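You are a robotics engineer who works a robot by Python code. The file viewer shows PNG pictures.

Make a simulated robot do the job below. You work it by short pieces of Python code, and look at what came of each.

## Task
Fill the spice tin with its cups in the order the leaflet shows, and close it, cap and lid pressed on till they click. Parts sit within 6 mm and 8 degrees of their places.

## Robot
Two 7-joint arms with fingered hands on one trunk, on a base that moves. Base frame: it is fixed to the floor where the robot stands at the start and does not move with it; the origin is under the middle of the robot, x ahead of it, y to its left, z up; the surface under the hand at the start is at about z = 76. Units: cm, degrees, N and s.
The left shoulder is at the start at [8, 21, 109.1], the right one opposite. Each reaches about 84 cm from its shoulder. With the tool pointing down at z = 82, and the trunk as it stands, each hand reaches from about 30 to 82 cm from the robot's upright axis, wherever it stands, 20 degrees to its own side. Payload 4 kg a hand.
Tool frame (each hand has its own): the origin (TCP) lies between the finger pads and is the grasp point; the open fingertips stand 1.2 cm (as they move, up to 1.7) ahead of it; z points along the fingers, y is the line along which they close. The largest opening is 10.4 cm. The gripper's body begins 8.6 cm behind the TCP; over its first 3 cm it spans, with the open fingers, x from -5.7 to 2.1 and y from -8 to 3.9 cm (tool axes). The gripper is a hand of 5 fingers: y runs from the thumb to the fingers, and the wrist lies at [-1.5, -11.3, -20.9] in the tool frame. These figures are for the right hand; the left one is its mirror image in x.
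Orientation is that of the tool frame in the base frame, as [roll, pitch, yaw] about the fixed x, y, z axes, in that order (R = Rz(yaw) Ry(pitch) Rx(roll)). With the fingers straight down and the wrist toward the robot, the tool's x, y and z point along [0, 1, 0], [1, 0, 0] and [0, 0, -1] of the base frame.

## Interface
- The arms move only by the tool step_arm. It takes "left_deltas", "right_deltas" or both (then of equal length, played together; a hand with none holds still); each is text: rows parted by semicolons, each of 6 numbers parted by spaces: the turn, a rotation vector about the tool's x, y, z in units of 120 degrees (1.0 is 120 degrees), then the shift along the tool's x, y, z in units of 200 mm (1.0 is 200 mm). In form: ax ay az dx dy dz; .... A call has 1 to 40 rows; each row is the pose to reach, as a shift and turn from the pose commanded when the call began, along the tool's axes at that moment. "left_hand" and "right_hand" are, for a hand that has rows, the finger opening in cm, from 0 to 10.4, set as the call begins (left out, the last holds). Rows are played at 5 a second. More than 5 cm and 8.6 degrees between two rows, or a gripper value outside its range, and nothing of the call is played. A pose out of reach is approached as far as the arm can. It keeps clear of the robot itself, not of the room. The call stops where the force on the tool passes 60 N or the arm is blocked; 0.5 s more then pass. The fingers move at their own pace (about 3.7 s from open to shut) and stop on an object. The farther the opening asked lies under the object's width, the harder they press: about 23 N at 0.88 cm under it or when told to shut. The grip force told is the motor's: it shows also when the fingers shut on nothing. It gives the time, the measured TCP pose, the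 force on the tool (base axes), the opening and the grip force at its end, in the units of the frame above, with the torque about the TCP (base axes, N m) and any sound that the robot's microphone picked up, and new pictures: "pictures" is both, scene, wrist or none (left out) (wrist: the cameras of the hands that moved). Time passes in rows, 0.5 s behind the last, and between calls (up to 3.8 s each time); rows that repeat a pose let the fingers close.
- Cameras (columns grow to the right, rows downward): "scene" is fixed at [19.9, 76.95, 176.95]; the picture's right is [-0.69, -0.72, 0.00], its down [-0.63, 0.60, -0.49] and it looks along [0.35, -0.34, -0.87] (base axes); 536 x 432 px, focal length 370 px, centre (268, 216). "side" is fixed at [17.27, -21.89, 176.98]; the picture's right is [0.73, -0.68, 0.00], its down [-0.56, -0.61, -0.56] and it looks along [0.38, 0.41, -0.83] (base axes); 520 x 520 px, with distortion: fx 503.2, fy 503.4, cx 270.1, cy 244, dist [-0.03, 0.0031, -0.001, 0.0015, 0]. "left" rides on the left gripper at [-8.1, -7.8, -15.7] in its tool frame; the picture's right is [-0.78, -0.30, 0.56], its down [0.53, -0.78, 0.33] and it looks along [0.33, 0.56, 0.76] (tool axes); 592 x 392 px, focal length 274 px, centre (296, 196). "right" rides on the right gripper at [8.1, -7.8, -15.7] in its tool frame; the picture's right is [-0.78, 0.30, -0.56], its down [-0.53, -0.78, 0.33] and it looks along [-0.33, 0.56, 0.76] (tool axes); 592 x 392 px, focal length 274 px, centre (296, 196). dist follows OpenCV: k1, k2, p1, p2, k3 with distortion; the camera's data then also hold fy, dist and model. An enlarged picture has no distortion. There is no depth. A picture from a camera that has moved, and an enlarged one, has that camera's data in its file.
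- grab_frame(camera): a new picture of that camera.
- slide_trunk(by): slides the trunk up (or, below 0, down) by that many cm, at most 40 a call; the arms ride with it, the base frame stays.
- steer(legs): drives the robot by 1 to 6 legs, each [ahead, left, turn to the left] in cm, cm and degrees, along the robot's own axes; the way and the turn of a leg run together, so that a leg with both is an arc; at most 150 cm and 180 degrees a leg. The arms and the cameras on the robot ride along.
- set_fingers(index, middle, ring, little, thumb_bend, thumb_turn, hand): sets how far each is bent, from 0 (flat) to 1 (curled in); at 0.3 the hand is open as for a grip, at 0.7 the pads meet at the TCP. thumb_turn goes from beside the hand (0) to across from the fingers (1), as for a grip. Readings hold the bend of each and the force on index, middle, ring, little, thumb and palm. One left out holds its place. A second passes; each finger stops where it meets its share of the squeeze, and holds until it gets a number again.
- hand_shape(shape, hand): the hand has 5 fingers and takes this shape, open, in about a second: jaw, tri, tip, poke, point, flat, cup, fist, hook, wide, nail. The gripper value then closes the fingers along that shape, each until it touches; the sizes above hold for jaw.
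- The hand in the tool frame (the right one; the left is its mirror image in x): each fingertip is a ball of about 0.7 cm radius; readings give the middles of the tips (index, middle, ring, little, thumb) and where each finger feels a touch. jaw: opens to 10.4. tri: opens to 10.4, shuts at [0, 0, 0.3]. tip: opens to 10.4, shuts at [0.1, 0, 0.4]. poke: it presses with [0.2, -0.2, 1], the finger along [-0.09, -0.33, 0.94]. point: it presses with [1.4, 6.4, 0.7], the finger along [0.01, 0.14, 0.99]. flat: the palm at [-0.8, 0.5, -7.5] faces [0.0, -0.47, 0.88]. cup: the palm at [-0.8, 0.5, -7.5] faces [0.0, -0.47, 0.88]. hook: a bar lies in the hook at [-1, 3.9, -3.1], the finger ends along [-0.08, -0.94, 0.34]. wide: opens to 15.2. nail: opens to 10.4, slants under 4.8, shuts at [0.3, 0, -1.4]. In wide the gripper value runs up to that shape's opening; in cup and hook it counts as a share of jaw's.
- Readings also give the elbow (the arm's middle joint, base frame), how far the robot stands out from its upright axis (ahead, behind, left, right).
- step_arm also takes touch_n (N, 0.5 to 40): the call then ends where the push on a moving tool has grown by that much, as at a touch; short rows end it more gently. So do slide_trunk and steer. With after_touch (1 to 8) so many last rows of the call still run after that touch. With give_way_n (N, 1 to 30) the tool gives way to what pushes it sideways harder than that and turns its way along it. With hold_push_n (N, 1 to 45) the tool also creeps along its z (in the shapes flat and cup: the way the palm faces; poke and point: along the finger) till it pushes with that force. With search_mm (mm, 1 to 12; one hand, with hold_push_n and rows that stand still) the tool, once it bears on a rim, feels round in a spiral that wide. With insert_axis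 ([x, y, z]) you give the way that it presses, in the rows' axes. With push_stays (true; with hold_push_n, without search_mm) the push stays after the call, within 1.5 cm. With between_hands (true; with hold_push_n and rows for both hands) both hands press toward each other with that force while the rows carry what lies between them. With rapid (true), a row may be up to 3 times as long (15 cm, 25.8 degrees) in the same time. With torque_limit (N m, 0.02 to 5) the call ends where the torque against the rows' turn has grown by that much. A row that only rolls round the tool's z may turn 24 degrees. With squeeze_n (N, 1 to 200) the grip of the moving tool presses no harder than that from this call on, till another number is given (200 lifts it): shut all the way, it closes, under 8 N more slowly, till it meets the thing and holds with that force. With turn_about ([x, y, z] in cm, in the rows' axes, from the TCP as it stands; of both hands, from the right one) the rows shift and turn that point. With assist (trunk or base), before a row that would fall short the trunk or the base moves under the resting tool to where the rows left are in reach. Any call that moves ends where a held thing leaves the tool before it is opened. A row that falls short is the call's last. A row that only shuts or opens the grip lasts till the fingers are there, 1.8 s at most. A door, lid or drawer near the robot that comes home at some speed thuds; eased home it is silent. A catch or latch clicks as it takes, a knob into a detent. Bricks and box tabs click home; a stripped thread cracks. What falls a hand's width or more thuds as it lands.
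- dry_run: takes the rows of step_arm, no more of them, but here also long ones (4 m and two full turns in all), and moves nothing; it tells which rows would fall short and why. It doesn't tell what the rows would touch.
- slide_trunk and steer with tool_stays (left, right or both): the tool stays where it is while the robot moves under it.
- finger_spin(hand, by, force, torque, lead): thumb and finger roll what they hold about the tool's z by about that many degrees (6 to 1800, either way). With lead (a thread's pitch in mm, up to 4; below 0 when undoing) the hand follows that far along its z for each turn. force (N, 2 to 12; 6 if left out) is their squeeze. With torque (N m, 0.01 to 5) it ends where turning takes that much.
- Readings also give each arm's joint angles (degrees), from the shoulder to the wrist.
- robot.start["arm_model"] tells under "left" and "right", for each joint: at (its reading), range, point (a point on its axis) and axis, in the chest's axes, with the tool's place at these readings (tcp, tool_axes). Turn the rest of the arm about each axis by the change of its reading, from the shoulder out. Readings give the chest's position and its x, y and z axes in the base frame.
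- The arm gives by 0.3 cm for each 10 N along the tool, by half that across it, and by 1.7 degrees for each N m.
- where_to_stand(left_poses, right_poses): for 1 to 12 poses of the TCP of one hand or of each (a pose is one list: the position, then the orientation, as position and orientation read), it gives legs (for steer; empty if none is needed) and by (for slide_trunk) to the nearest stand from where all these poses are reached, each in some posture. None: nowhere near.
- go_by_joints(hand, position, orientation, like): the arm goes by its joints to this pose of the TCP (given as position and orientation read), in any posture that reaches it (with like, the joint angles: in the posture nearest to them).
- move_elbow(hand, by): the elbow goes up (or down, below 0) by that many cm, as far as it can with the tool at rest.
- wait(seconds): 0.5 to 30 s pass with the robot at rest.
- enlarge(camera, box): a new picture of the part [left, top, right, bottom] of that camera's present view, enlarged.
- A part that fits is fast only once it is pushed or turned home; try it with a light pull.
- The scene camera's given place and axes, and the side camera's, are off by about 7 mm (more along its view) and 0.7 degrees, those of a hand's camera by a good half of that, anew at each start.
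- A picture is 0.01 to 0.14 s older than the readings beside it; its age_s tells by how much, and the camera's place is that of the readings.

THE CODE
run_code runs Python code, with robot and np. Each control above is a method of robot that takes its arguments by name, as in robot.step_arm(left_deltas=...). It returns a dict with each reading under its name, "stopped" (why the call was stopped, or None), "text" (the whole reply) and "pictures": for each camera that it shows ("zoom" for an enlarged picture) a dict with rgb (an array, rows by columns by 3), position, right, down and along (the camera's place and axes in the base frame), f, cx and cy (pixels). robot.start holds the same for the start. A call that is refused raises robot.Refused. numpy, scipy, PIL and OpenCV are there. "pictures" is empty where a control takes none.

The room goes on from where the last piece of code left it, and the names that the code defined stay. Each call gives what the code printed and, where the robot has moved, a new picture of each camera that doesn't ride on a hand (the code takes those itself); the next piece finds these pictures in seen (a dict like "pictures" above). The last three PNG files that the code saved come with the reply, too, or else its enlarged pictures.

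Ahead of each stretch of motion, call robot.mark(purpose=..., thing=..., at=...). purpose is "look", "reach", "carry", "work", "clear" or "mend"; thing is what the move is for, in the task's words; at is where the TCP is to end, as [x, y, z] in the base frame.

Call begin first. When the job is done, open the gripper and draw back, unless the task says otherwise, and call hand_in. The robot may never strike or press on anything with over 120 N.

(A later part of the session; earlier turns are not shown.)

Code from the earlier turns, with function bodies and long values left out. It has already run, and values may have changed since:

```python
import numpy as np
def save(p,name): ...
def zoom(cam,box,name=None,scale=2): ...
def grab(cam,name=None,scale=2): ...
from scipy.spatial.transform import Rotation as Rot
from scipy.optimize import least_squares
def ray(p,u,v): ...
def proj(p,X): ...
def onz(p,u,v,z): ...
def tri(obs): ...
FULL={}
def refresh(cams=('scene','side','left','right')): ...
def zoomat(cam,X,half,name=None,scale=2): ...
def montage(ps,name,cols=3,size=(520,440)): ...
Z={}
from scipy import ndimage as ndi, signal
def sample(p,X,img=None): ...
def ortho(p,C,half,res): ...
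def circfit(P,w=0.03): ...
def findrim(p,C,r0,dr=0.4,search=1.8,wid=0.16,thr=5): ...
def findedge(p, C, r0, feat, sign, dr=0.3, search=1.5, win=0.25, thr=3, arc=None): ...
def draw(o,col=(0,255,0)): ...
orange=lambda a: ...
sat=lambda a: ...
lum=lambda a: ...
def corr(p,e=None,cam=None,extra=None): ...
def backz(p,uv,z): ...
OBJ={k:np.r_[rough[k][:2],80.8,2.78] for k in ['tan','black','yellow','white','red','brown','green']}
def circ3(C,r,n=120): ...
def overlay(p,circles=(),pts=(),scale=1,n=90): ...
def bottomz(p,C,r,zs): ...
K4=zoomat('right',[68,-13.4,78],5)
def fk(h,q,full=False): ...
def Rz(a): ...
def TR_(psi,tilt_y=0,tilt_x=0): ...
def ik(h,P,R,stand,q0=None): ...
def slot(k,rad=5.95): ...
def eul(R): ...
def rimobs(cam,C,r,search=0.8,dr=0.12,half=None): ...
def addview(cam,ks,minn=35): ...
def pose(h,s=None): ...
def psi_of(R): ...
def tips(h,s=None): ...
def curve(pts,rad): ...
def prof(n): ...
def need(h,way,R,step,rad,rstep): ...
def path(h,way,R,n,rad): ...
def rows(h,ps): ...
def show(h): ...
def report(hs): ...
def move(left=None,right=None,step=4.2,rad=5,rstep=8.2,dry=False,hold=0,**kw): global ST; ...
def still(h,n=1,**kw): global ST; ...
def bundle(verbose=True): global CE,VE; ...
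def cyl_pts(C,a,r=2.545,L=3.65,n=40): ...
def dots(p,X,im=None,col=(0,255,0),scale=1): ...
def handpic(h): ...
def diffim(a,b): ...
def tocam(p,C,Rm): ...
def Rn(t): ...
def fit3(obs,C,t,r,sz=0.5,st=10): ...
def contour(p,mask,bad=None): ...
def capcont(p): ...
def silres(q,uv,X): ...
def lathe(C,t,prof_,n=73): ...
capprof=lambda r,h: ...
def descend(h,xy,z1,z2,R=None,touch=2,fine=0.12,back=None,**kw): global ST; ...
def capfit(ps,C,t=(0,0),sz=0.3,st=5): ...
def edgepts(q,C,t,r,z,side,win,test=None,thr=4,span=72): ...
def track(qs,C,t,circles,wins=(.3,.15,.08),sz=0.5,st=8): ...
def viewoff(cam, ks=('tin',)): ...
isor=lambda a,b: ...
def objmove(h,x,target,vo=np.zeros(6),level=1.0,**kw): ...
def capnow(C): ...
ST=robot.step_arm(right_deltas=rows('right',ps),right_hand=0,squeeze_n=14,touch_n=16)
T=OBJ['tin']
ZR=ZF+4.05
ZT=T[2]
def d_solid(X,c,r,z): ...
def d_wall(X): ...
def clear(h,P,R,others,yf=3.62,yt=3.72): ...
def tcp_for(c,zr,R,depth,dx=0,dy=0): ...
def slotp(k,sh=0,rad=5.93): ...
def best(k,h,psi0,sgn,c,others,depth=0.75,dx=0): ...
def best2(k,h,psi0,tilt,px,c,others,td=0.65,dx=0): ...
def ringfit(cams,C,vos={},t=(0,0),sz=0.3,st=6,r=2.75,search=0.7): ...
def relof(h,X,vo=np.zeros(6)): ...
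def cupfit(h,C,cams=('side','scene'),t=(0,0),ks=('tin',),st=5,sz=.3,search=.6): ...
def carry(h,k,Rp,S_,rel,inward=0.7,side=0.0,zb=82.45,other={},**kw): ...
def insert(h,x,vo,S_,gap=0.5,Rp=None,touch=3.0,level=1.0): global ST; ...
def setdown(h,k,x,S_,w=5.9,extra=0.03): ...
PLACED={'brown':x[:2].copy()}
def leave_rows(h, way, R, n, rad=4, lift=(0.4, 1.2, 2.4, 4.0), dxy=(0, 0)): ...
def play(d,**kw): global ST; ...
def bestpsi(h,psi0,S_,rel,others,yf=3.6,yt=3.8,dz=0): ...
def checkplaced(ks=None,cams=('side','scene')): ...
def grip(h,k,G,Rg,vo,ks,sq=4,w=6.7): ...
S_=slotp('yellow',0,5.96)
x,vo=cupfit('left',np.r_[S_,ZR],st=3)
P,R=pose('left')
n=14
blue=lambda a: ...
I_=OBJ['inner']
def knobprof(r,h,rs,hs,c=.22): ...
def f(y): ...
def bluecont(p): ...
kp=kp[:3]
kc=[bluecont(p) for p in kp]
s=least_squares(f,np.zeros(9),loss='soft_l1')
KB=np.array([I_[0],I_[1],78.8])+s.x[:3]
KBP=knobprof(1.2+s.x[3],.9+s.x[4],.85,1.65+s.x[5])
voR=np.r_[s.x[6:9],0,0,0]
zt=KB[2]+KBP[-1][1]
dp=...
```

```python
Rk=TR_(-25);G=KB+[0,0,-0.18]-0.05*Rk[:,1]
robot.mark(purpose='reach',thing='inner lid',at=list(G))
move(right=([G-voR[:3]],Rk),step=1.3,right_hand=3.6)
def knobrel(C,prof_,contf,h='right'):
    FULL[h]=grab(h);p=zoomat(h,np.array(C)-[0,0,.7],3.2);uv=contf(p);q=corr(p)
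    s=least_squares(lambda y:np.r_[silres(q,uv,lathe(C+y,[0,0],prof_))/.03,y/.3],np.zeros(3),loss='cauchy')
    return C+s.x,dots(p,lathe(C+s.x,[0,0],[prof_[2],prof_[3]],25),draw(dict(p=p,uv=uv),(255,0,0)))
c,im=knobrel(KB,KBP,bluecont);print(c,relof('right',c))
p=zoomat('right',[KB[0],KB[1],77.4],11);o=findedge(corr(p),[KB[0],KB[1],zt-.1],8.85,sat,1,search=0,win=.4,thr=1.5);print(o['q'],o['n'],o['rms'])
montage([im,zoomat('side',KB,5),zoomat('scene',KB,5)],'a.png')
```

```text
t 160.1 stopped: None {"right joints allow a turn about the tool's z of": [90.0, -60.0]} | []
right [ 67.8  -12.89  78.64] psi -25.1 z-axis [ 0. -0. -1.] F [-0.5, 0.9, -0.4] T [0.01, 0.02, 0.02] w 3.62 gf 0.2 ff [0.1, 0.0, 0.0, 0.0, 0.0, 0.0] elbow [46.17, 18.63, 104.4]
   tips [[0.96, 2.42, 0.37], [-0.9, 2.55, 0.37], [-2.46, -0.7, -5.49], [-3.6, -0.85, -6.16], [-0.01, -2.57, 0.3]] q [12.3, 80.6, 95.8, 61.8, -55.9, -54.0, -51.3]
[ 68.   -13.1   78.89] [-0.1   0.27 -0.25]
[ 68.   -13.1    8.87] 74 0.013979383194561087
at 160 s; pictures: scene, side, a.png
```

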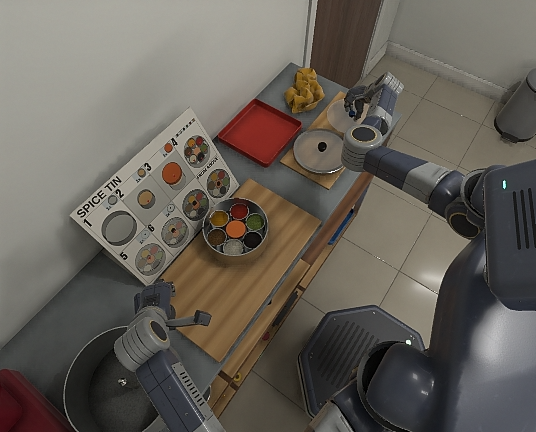

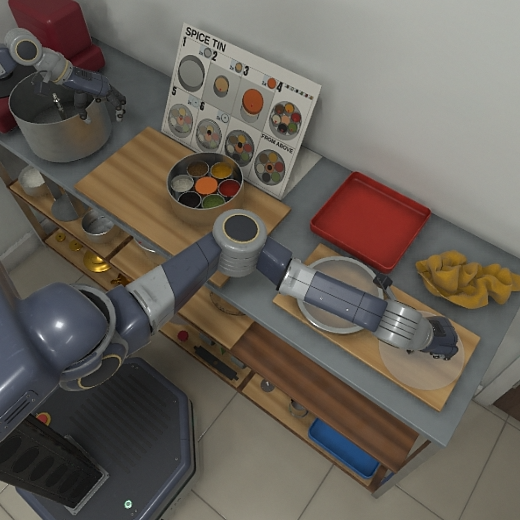

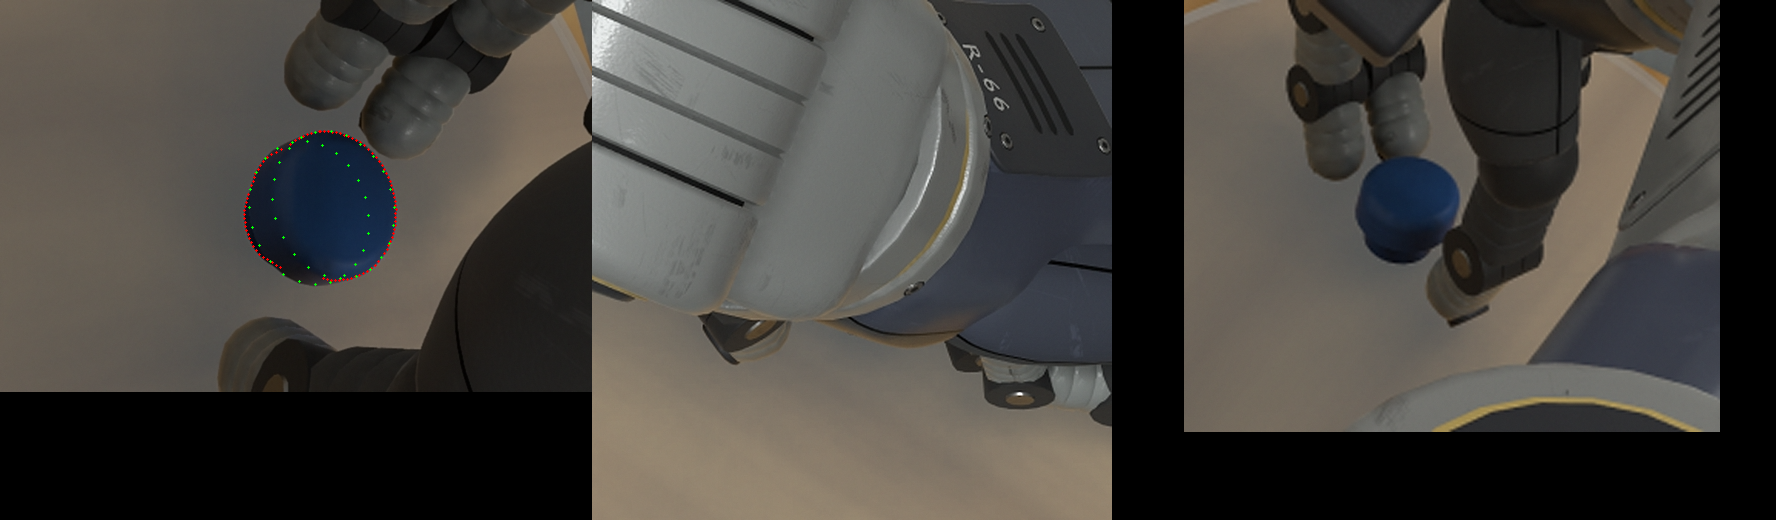

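```python
P,R=pose('right')
move(right=([P+R@np.array([-.08,.22,0])],None),right_hand=0,squeeze_n=6,hold=5)
H0=handpic('right');c,im=knobrel(KB,KBP,bluecont);relk=relof('right',c);print(c,relk)
ff=ST['right_finger forces'];assert min(ff[0],ff[1])>1.2 and ff[4]>3.5
robot.mark(purpose='carry',thing='inner lid',at=[T[0],T[1],83.5])
P,R=pose('right');move(right=([P+[0,0,1.5]],None),step=0.7)
H1=handpic('right');refresh(['right'])
montage([H0,H1,diffim(H0,H1),FULL['right'],zoomat('scene',KB,11),zoomat('side',KB,11)],'a.png')
```

```text
t 161.8 stopped: None {'left_mean force': [-0.06, 0.03, -0.05], 'right_mean force': [-0.14, 0.02, 0.46], 'right_touch': [[0.63, 1.02, 0.42], [-0.47, 0.87, 0.51], None, None, [0.07, -1.23, 0.38]], "right joints allow a turn about the tool's z of": [90.0, -60.0]} | []
right [ 67.97 -12.94  78.64] psi -25.3 z-axis [-0. -0. -1.] F [-0.9, -0.3, -0.1] T [0.01, -0.02, -0.03] w 1.64 gf 3.9 ff [2.1, 1.5, 0.0, 0.0, 3.9, 0.0] elbow [46.06, 18.12, 104.33]
   tips [[0.88, 1.47, 0.36], [-0.88, 1.43, 0.34], [-2.47, -0.69, -6.05], [-3.63, -0.77, -6.57], [0.01, -1.81, 0.33]] q [12.6, 80.6, 95.6, 61.1, -56.0, -53.9, -50.9]
[ 68.01 -12.85  78.85] [ 0.1   0.   -0.21]
t 163.0 stopped: None {'right_touch': [[0.64, 0.97, 0.48], [-0.52, 0.92, 0.42], None, None, [0.08, -1.22, 0.4]], "right joints allow a turn about the tool's z of": [90.0, -70.0]} | []
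right [ 68.05 -12.87  80.12] psi -25.3 z-axis [-0. -0. -1.] F [0.5, -0.1, -1.5] T [-0.02, 0.01, -0.01] w 1.56 gf 6.1 ff [2.7, 2.5, 0.1, 0.1, 5.0, 0.0] elbow [46.19, 18.19, 105.2]
   tips [[0.88, 1.47, 0.36], [-0.87, 1.23, 0.29], [-2.44, -0.49, -6.37], [-3.64, -0.58, -6.86], [0.01, -1.81, 0.33]] q [12.2, 81.8, 94.5, 62.1, -56.9, -55.5, -50.3]
at 163 s; pictures: scene, side, a.png
```

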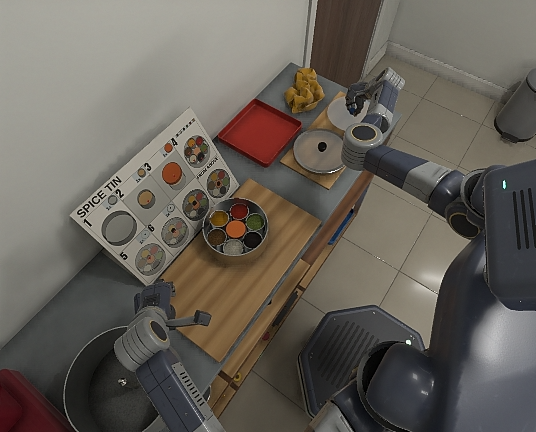

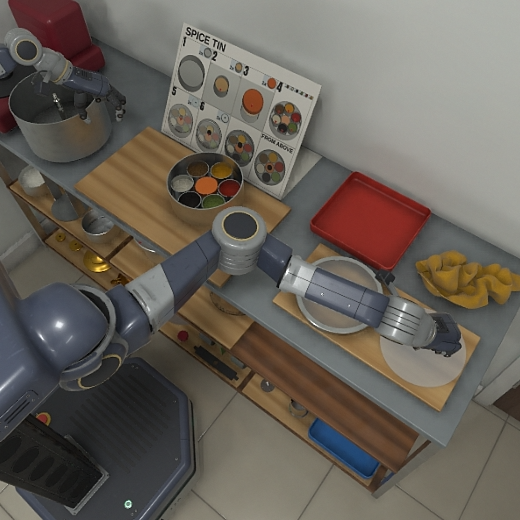

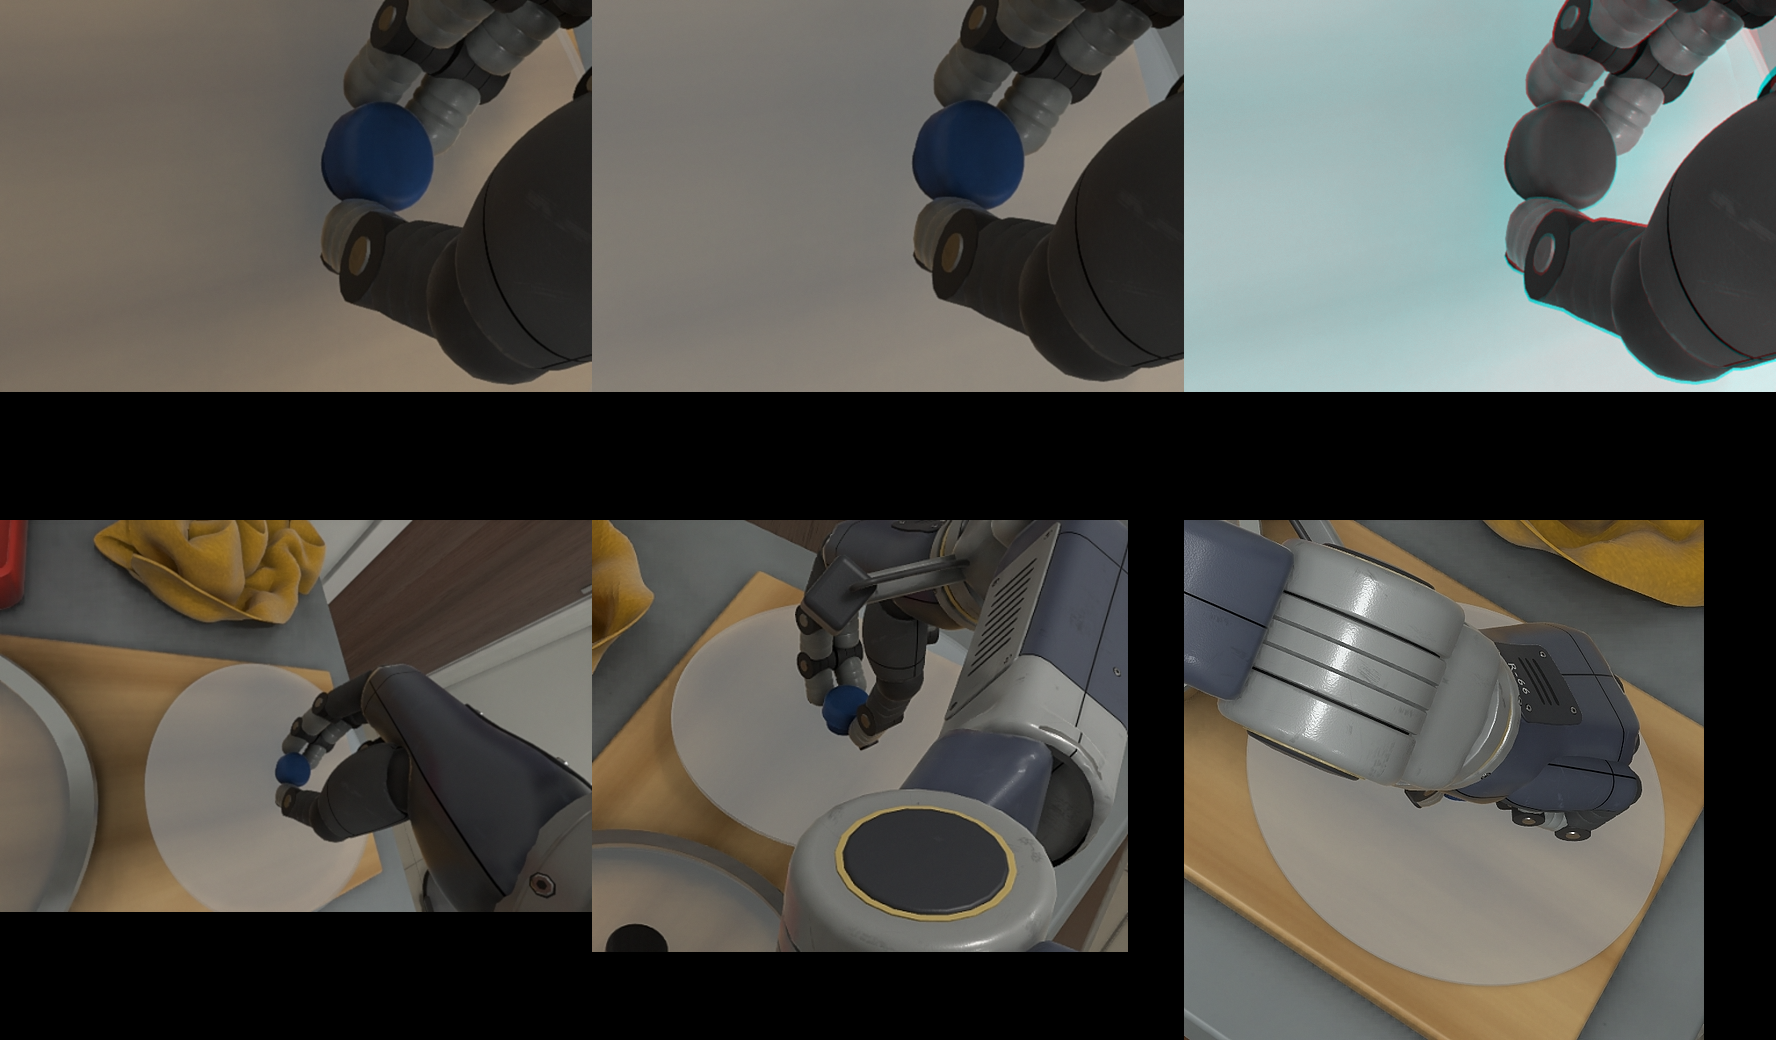

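```python
P,R=pose('right');C=P+R@[0.1,0,1.6]
DISC=[(8.8,-.12,'near',None),(8.8,.12,'far',None)]
qs3=[corr(zoomat(c,C,11)) for c in('right','side','scene')]
x,e,ims=track(qs3,C,[0,0],DISC,wins=(.5,.25,.15));print('disc',x,e,relof('right',x));reld=relof('right',x)
montage(ims,'b.png')
assert np.linalg.norm(x[3:])<4
Rl=Rz(0-psi_of(R))@Rn(x[3:]).T@R
E=np.r_[T[:2],ZT+1.3]-Rl@reld
mv=dict(right=([[P[0],P[1],89],[E[0],E[1],89],E],Rl),step=3.3,rad=[5,2.0])
r=move(**mv,dry=True);assert 'every row is in reach' in r['text']
move(**mv)
vo=viewoff('right');refresh(['left']);P,R=pose('right');C=P+vo[:3]+R@reld
H2=handpic('right')
qs3=[corr(zoomat(c,C-[0,0,.5],11),extra=vo if c=='right' else None) for c in('right','side','scene','left')]
montage(qs3+[diffim(H1,H2)],'a.png')
```

```text
disc [ 68.02 -12.81  78.56   1.28   0.76] 0.01894201179842092 [ 0.05 -0.05  1.56]
dry 24 every row is in reach
right fingertips at the last pose, as now bent (base frame): [[62.2, 49.9, 86.6], [62.0, 48.2, 86.6], [60.1, 46.3, 93.3], [59.9, 45.2, 93.8], [58.9, 49.0, 86.6]]
t 168.8 stopped: None {'right_touch': [[0.55, 1.01, 0.31], [-0.57, 0.91, 0.41], None, None, [0.17, -1.27, 0.3]], "right joints allow a turn about the tool's z of": [90.0, -140.0]} | []
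right [60.74 49.   86.93] psi -0.1 z-axis [ 0.02  0.02 -1.  ] F [0.5, 0.1, 0.2] T [-0.01, 0.01, -0.02] w 1.8 gf 5.9 ff [3.6, 1.9, 0.1, 0.0, 5.3, 0.0] elbow [18.43, 47.14, 105.78]
   tips [[0.88, 1.47, 0.36], [-0.93, 1.25, 0.42], [-2.56, -0.47, -6.6], [-3.7, -0.5, -6.96], [0.0, -1.66, 0.2]] q [-71.8, 84.1, 86.0, 79.0, -84.7, -54.4, 3.9]
viewoff right [ 0.11  0.1  -0.06] [('tin', 34)]
at 169 s; pictures: scene, side, b.png, a.png
```

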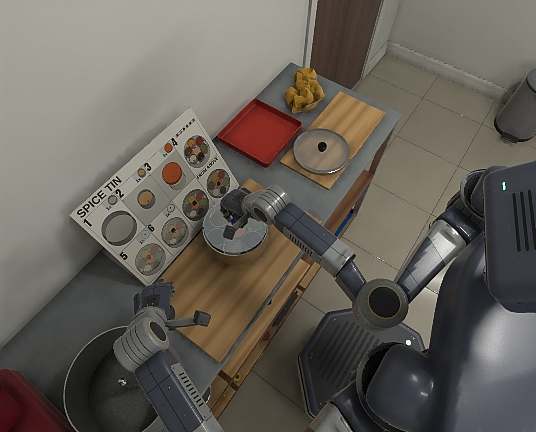

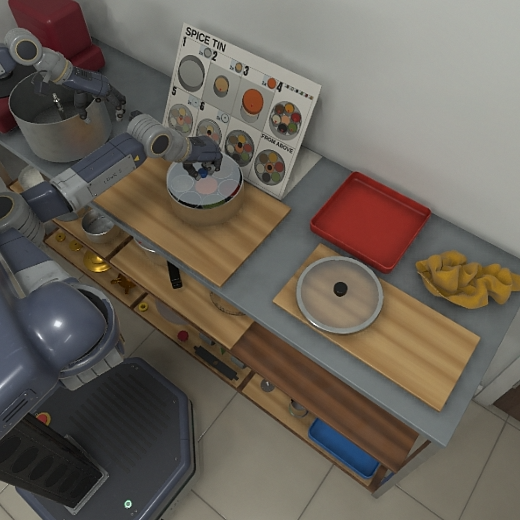

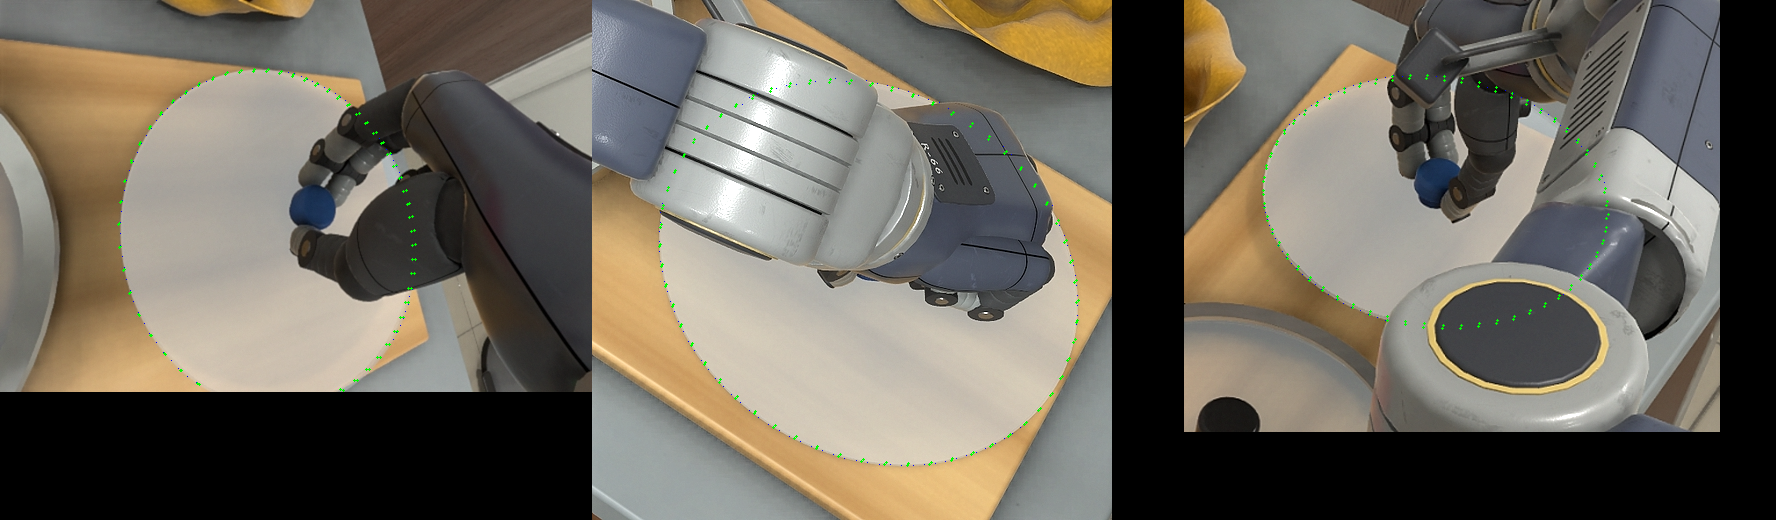

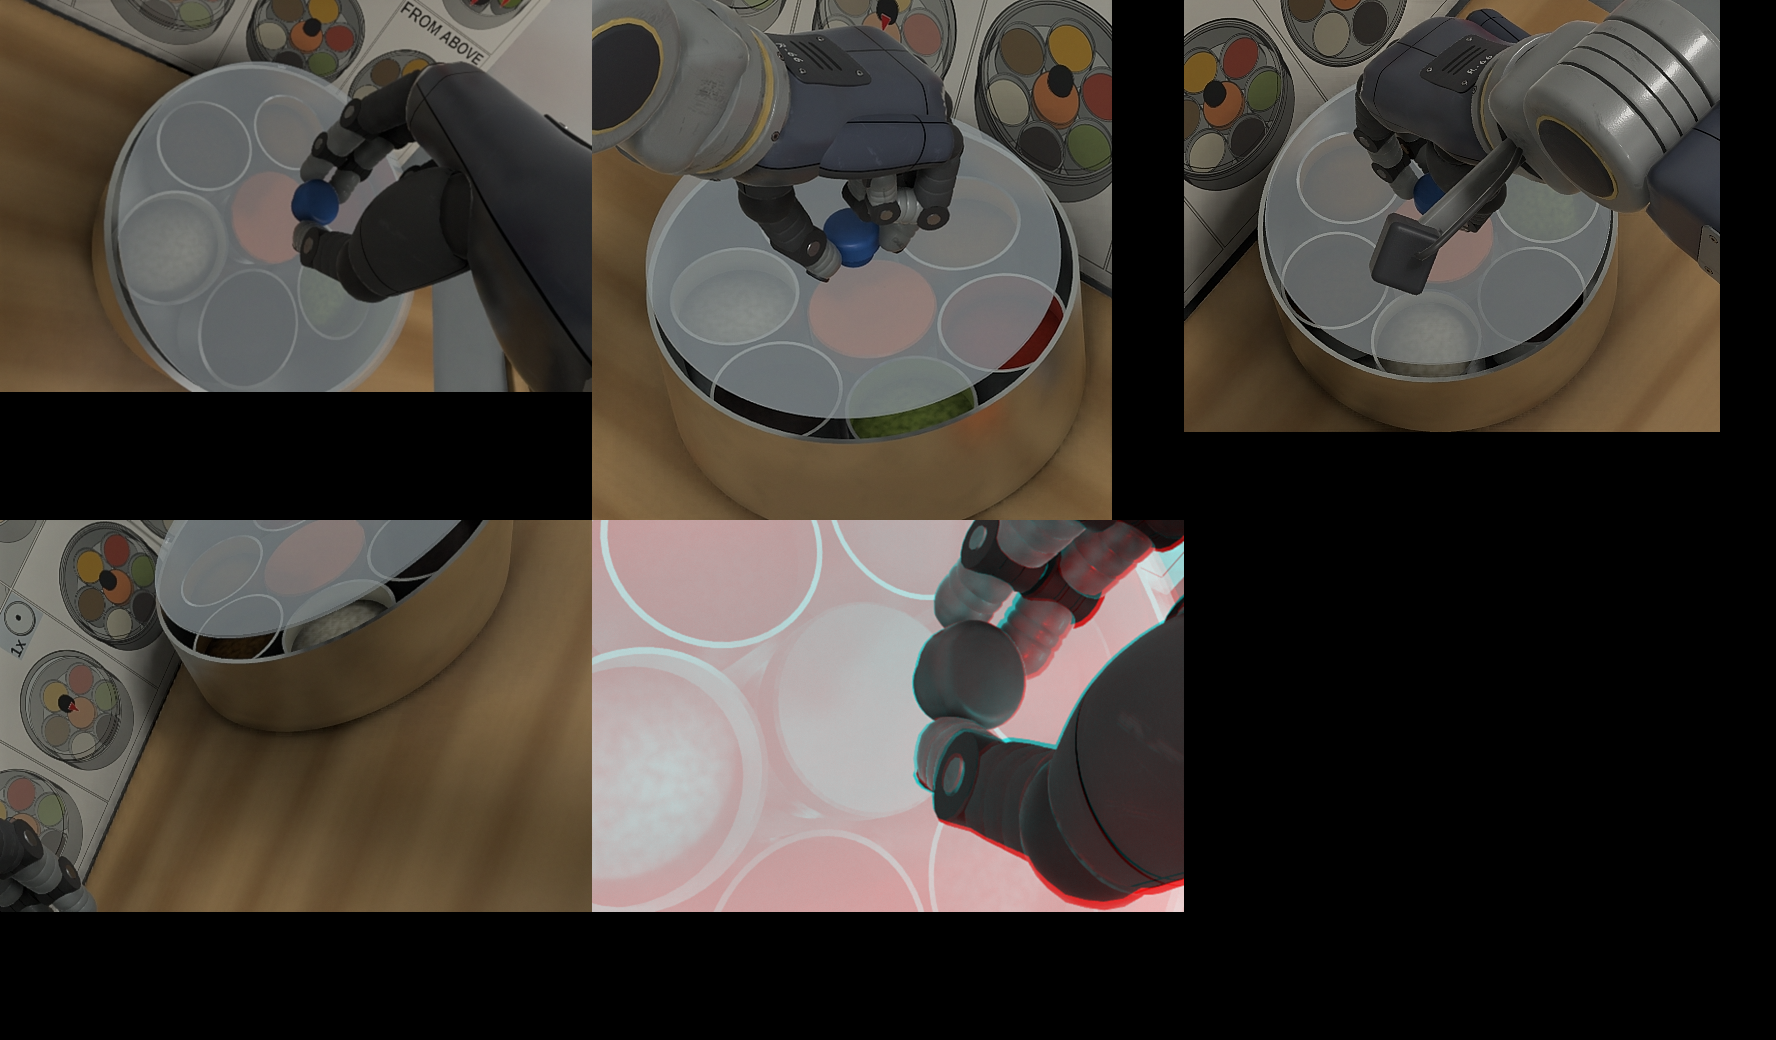

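```python
for k,v in PLACED.items(): OBJ[k+'_in']=np.r_[v,ZR-.02,2.75]
INK=('tin','brown_in','white_in','black_in')
brighter=lambda a,b:a[2]>b[2]+8
DISC=[(8.8,-.12,'near',brighter),(8.8,.12,'far',brighter)]
def discnow(C,t=(0,0),wins=(.3,.18,.12)):
    vo=viewoff('right',INK);vl=viewoff('left',('tin',))
    qs3=[corr(zoomat(c,C-[0,0,.5],10.5),extra={'right':vo,'left':vl}.get(c)) for c in('right','side','scene','left')]
    x,e,ims=track(qs3,C,t,DISC,wins=wins);print('disc',x,e,relof('right',x,vo),'tin',T);montage(ims,'a.png',cols=2);return x,vo
x,vo=discnow(C)
```

```text
viewoff right [ 0.1   0.1  -0.03] [('tin', 33), ('brown_in', 120), ('white_in', 54), ('black_in', 99)]
viewoff left [-0.06 -0.06 -0.07] [('tin', 37)]
disc [60.58 49.28 85.35  0.97 -1.31] 0.01010826755637062 [ 0.15 -0.29  1.55] tin [60.82 49.23 83.96  9.17]
at 169 s; pictures: a.png
```

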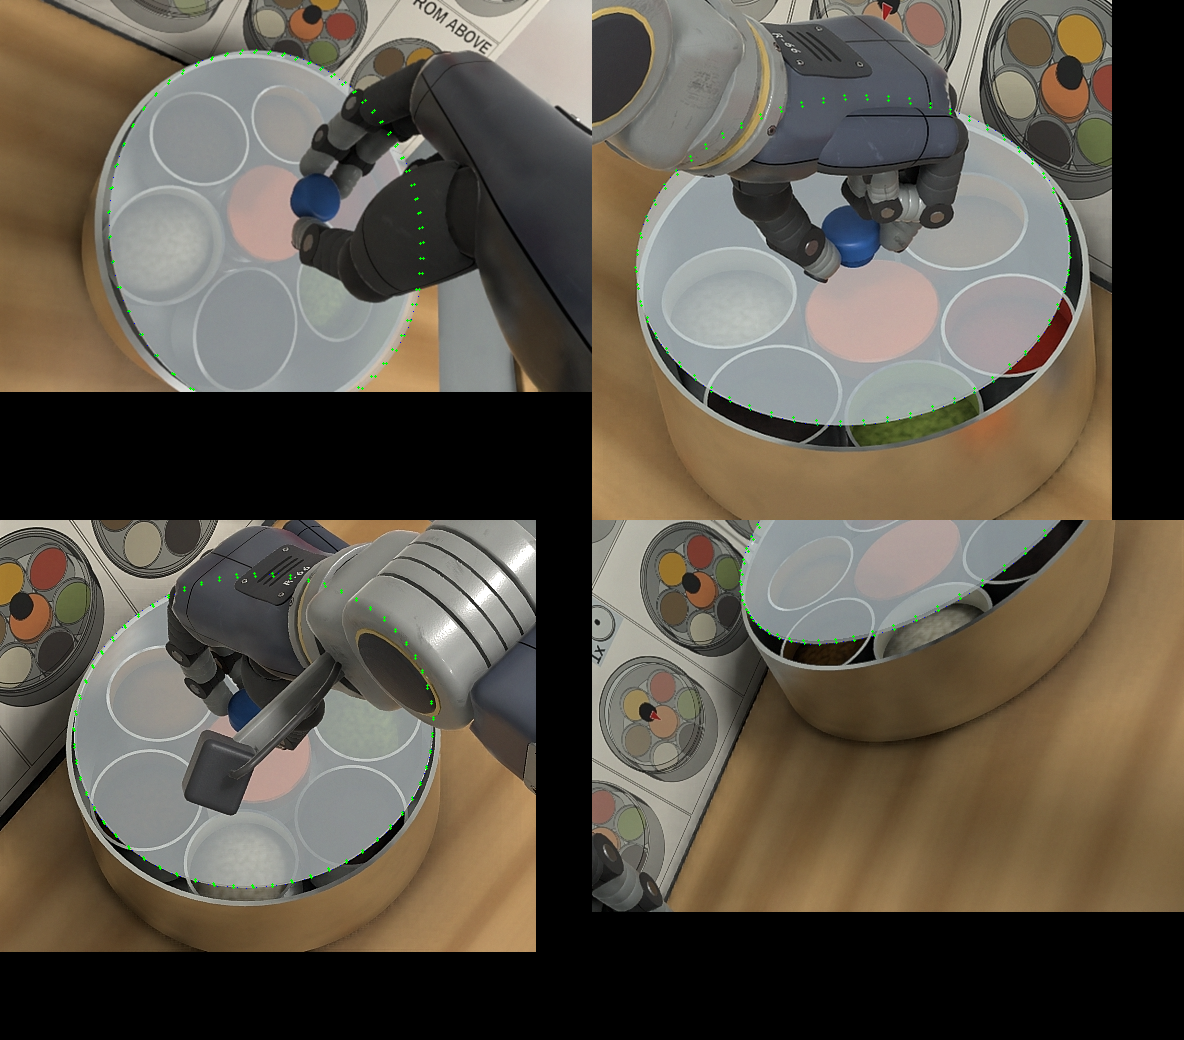

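```python
def lower(h,x,vo,target,touch=2.5,level=1.0,step=0.4):
    global ST
    P,R=pose(h);Q=Rn(np.array(x[3:])*level).T;E=np.array(target)+Q@(P+vo[:3]-x[:3])-vo[:3];rv=Rot.from_matrix(Q).as_rotvec()
    ps=[(np.r_[P[:2]+(E-P)[:2]*u,P[2]-d],Rot.from_rotvec(rv*u).as_matrix()@R) for u,d in((.55,.08),(1,.25))]
    n=int(np.ceil((P[2]-.25-E[2])/step));ps+=[(np.r_[E[:2],z],Q@R) for z in np.linspace(P[2]-.25,E[2],n+1)[1:]]
    rr=relof(h,x,vo);ST=robot.step_arm(**{h+'_deltas':rows(h,ps)},touch_n=touch);report([h]);P,R=pose(h);return P+vo[:3]+R@rr
C=lower('right',x,vo,[T[0],T[1],82.4])
DISC=[(8.8,-.12,'near',brighter),(8.8,.12,'far',brighter)]
x,vo=discnow(C,wins=(.22,.15,.1))
```

```text
t 171.1 stopped: None {'right_touch': [[0.55, 0.97, 0.41], [-0.56, 0.86, 0.38], None, None, [0.07, -1.23, 0.33]], "right joints allow a turn about the tool's z of": [80.0, -140.0]} | []
right [60.85 48.9  84.07] psi -0.1 z-axis [ 0.03 -0.   -1.  ] F [0.7, 0.4, -1.3] T [-0.01, -0.02, -0.03] w 1.8 gf 5.8 ff [3.5, 2.0, 0.0, 0.0, 5.4, 0.1] elbow [18.47, 47.23, 103.84]
   tips [[0.88, 1.47, 0.36], [-0.93, 1.25, 0.42], [-2.56, -0.47, -6.6], [-3.7, -0.5, -6.96], [0.0, -1.66, 0.2]] q [-71.8, 80.2, 86.9, 77.9, -83.2, -52.0, 5.4]
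viewoff right [0.05 0.08 0.02] [('tin', 54), ('brown_in', 111), ('white_in', 50), ('black_in', 91)]
viewoff left [-0.04 -0.06 -0.06] [('tin', 31)]
disc [60.82 49.1  82.6   0.28 -0.14] 0.01338762455639575 [ 0.12 -0.13  1.49] tin [60.82 49.23 83.96  9.17]
at 171 s; pictures: scene, side, a.png
```

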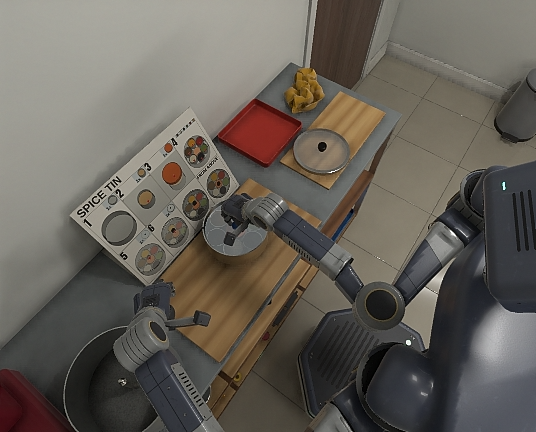

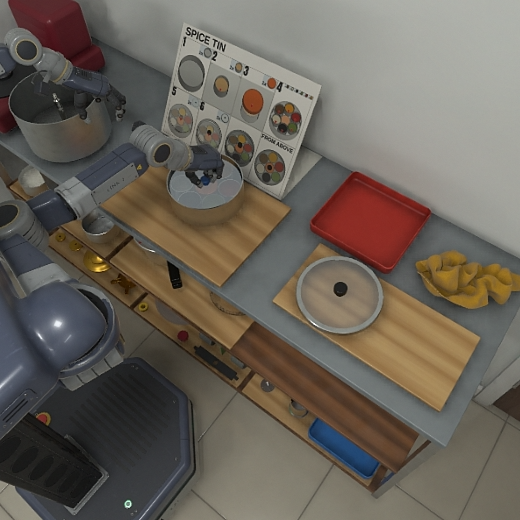

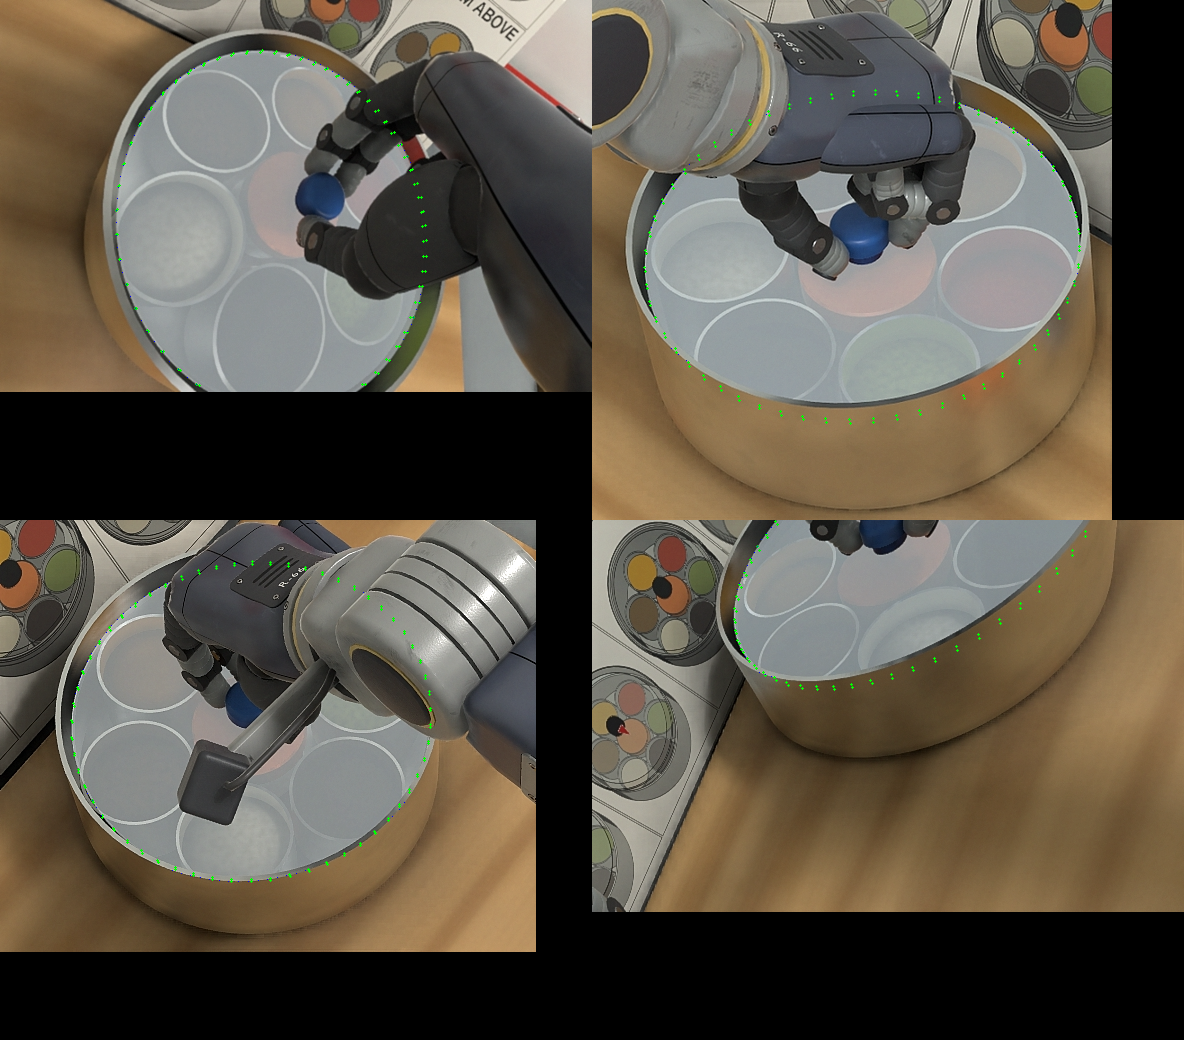

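```python
P,R=pose('right')
move(right=([P+[0,.11,-.25],P+[0,.11,-.78]],None),step=0.25,rad=.1,touch_n=3)
robot.mark(purpose='clear',thing='inner lid',at=[T[0],T[1],89])
still('right',1,right_hand=4.4)
x,vo=discnow(np.array([T[0],T[1],81.9]),wins=(.22,.15,.1));DISCX=x.copy()
```

```text
t 173.0 stopped: stopped in row 6 (right hand): the force on the tool changed by as much as was asked; the commanded pose now lies on the row's line, as far along as the tool got {'right_touch': [[0.55, 0.98, 0.42], [-0.54, 1.03, 0.36], None, None, [0.15, -1.24, 0.39]], "right joints allow a turn about the tool's z of": [80.0, -140.0], 'stopped in row 6 (right hand)': "the force on the tool changed by as much as was asked; the commanded pose now lies on the row's line, as far along as the tool got"} | []
right [60.91 49.08 83.53] psi -0.1 z-axis [ 0.03 -0.   -1.  ] F [0.8, -0.9, 0.6] T [0.01, -0.02, 0.01] w 1.7 gf 6.2 ff [3.6, 2.0, 0.1, 0.0, 5.5, 0.0] elbow [18.51, 46.7, 103.44]
   tips [[0.88, 1.47, 0.36], [-0.93, 1.25, 0.42], [-2.56, -0.47, -6.6], [-3.7, -0.5, -6.96], [-0.03, -1.82, 0.39]] q [-71.9, 79.4, 87.1, 77.4, -82.9, -51.7, 6.1]
t 174.6 stopped: None {'left_mean force': [0.14, -0.22, 0.1], 'right_mean force': [-0.06, -0.27, 0.23], "right joints allow a turn about the tool's z of": [80.0, -140.0]} | []
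right [60.91 49.09 83.52] psi -0.1 z-axis [ 0.03 -0.   -1.  ] F [-0.4, 0.0, 0.9] T [0.03, -0.04, -0.03] w 4.28 gf 0.1 ff [0.0, 0.1, 0.0, 0.0, 0.0, 0.1] elbow [18.51, 46.7, 103.44]
   tips [[0.98, 2.95, 0.39], [-0.8, 2.93, 0.41], [-2.52, -0.71, -5.62], [-3.68, -0.77, -6.17], [-0.11, -3.01, 0.3]] q [-71.9, 79.3, 87.1, 77.4, -82.8, -51.6, 6.1]
viewoff right [ 0.02 -0.07  0.12] [('tin', 47), ('brown_in', 89), ('white_in', 36), ('black_in', 22)]
viewoff left [-0.09 -0.04 -0.02] [('tin', 34)]
disc [60.76 49.27 81.96  0.45  0.26] 0.017773297612835748 [ 0.26 -0.23  1.67] tin [60.82 49.23 83.96  9.17]
at 175 s; pictures: scene, side, a.png
```

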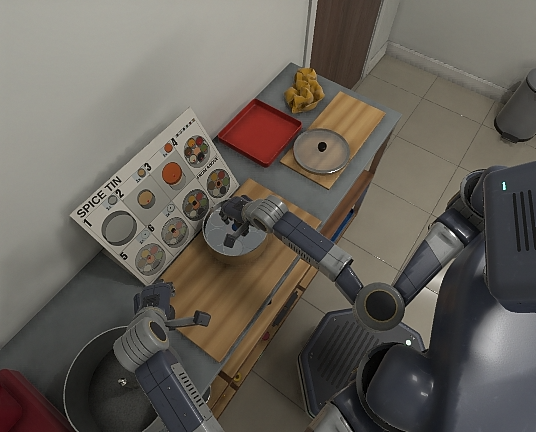

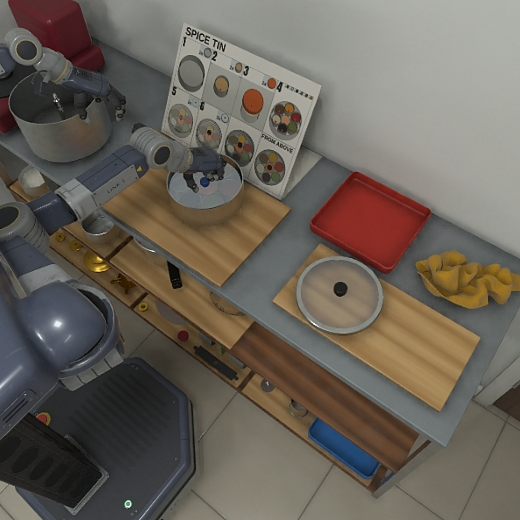

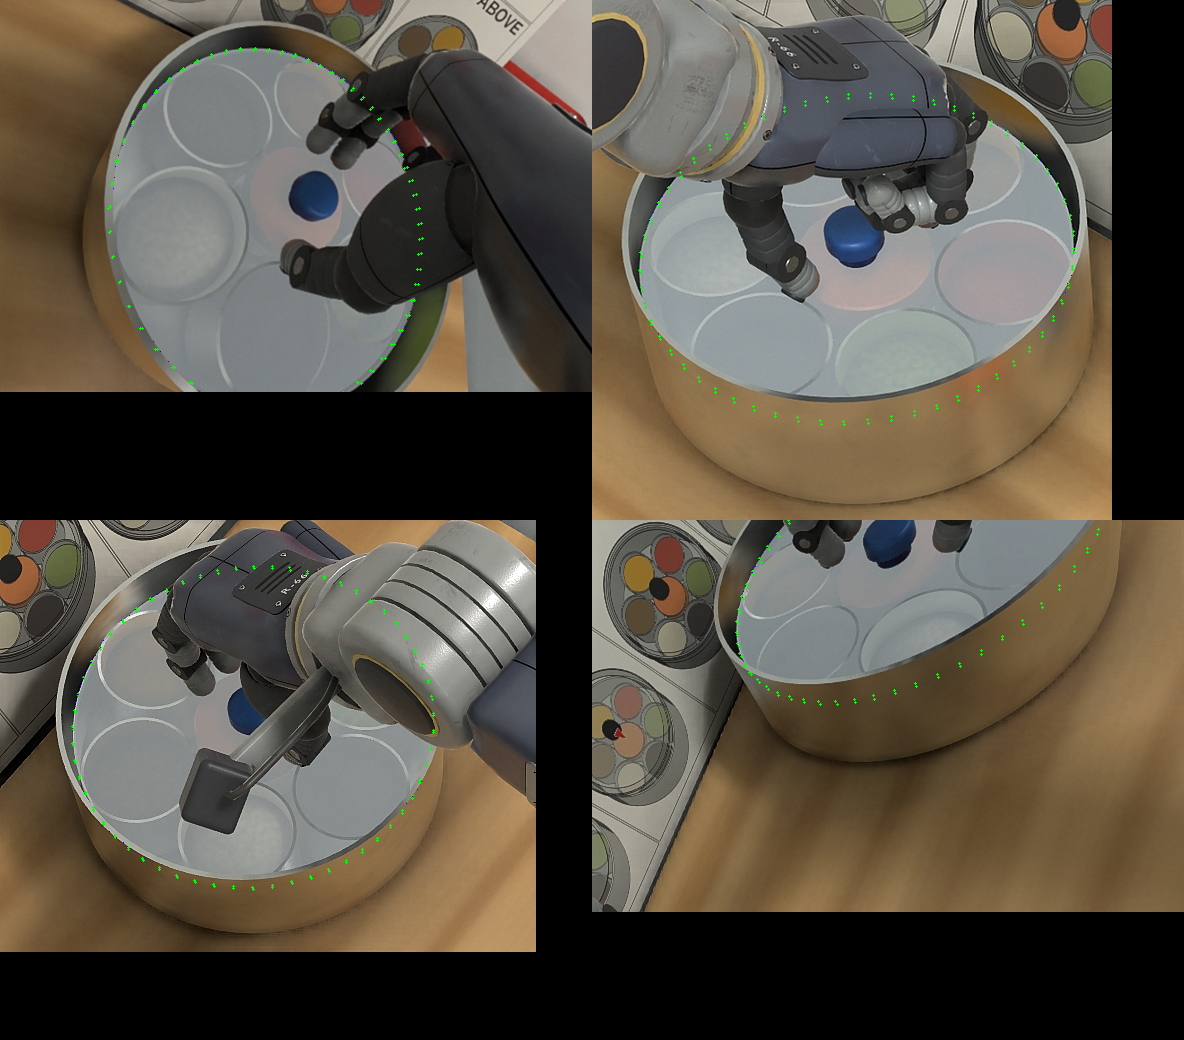

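```python
L_=OBJ['lid']
def blackcont(p):
    m=ndi.gaussian_filter(p['rgb'][...,0].astype(float),.7);H,W=m.shape
    thr=(np.percentile(m[H//2-15:H//2+15,W//2-15:W//2+15],50)+np.percentile(m,75))/2
    l,n=ndi.label(ndi.binary_fill_holes(m<thr));return contour(p,l==l[H//2,W//2])
kp=[zoomat(c,[L_[0],L_[1],80],3.8) for c in('side','scene')]
LP=[zoomat(c,[L_[0],L_[1],78],11.5) for c in('side','scene')]
robot.mark(purpose='reach',thing='lid',at=[L_[0],L_[1],80.4])
P,R=pose('right');n=18;Rk=TR_(-15)
play({'right':leave_rows('right',[[P[0],P[1]-.5,90],[L_[0],L_[1],89],[L_[0],L_[1],84.2]],Rk,n,rad=4,lift=(.5,1.6,3.2))})
refresh(['right'])
kp=[zoomat('right',[L_[0],L_[1],80],3.2)]+kp;kc=[blackcont(p) for p in kp]
def f(y):
    return np.concatenate([silres(corr(p,extra=np.r_[y[6:9],0,0,0] if i==0 else None),uv,lathe(np.array([L_[0],L_[1],80.8])+y[:3],[0,0],knobprof(1.5+y[3],1.3+y[4],1.0,2.3+y[5])))/.03 for i,(p,uv) in enumerate(zip(kp,kc))]+[y[6:9]/.1])
s=least_squares(f,np.zeros(9),loss='soft_l1');print(s.x,np.median(np.abs(s.fun))*.03)
KL=np.array([L_[0],L_[1],80.8])+s.x[:3];KLP=knobprof(1.5+s.x[3],1.3+s.x[4],1.0,2.3+s.x[5]);voR=np.r_[s.x[6:9],0,0,0];print(KL,KLP)
montage([dots(p,lathe(KL-(voR[:3] if i==0 else 0),[0,0],[KLP[2],KLP[3],KLP[5]],25),draw(dict(p=p,uv=uv),(255,0,0))) for i,(p,uv) in enumerate(zip(kp,kc))],'a.png')
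e1=zoomat('scene',[KL[0]-5.2,KL[1]+8.1,78],3);e2=zoomat('scene',[KL[0]+8.1,KL[1]+5.2,78],3);e3=zoomat('right',[KL[0]+9,KL[1]+3,78],3)
cs=[([KL[0],KL[1],78.5],8.6),([KL[0],KL[1],78.5],9.4),([KL[0],KL[1],78.25],9.62),([KL[0],KL[1],77.05],9.62)]
montage([overlay(p,cs,n=150) for p in LP+[zoomat('right',[KL[0],KL[1],78],11.5),e1,e2,e3]],'b.png')
montage([zoomat('side',T[:3],11),zoomat('scene',T[:3],11)],'c.png',cols=2)
```

```text
right max step 3.49 1.2
t 178.6 stopped: None {"right joints allow a turn about the tool's z of": [140.0, -140.0]} | []
right [64.71  7.54 84.07] psi -14.7 z-axis [-0. -0. -1.] F [1.1, 0.1, 0.6] T [0.02, -0.02, -0.02] w 4.28 gf 0.1 ff [0.1, 0.0, 0.0, 0.0, 0.0, 0.1] elbow [39.88, 35.71, 106.84]
   tips [[0.98, 2.95, 0.39], [-0.8, 2.93, 0.41], [-2.52, -0.71, -5.62], [-3.68, -0.77, -6.17], [-0.11, -3.01, 0.3]] q [-24.0, 85.3, 93.9, 94.0, -55.7, -61.9, -53.9]
[ 0.    0.01  0.05 -0.02  0.26  0.17 -0.06  0.11  0.08] 0.005729073452574093
[64.58  7.41 80.85] [(np.float64(1.256892330478992), 0), (np.float64(1.410892330478992), -0.066), (np.float64(1.476892330478992), -0.22), (np.float64(1.476892330478992), np.float64(-1.3374840929428211)), (np.float64(1.410892330478992), np.float64(-1.491484092942821)), (1.0, np.float64(-2.474730161245446))]
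at 179 s; pictures: scene, side, a.png, b.png, c.png
```

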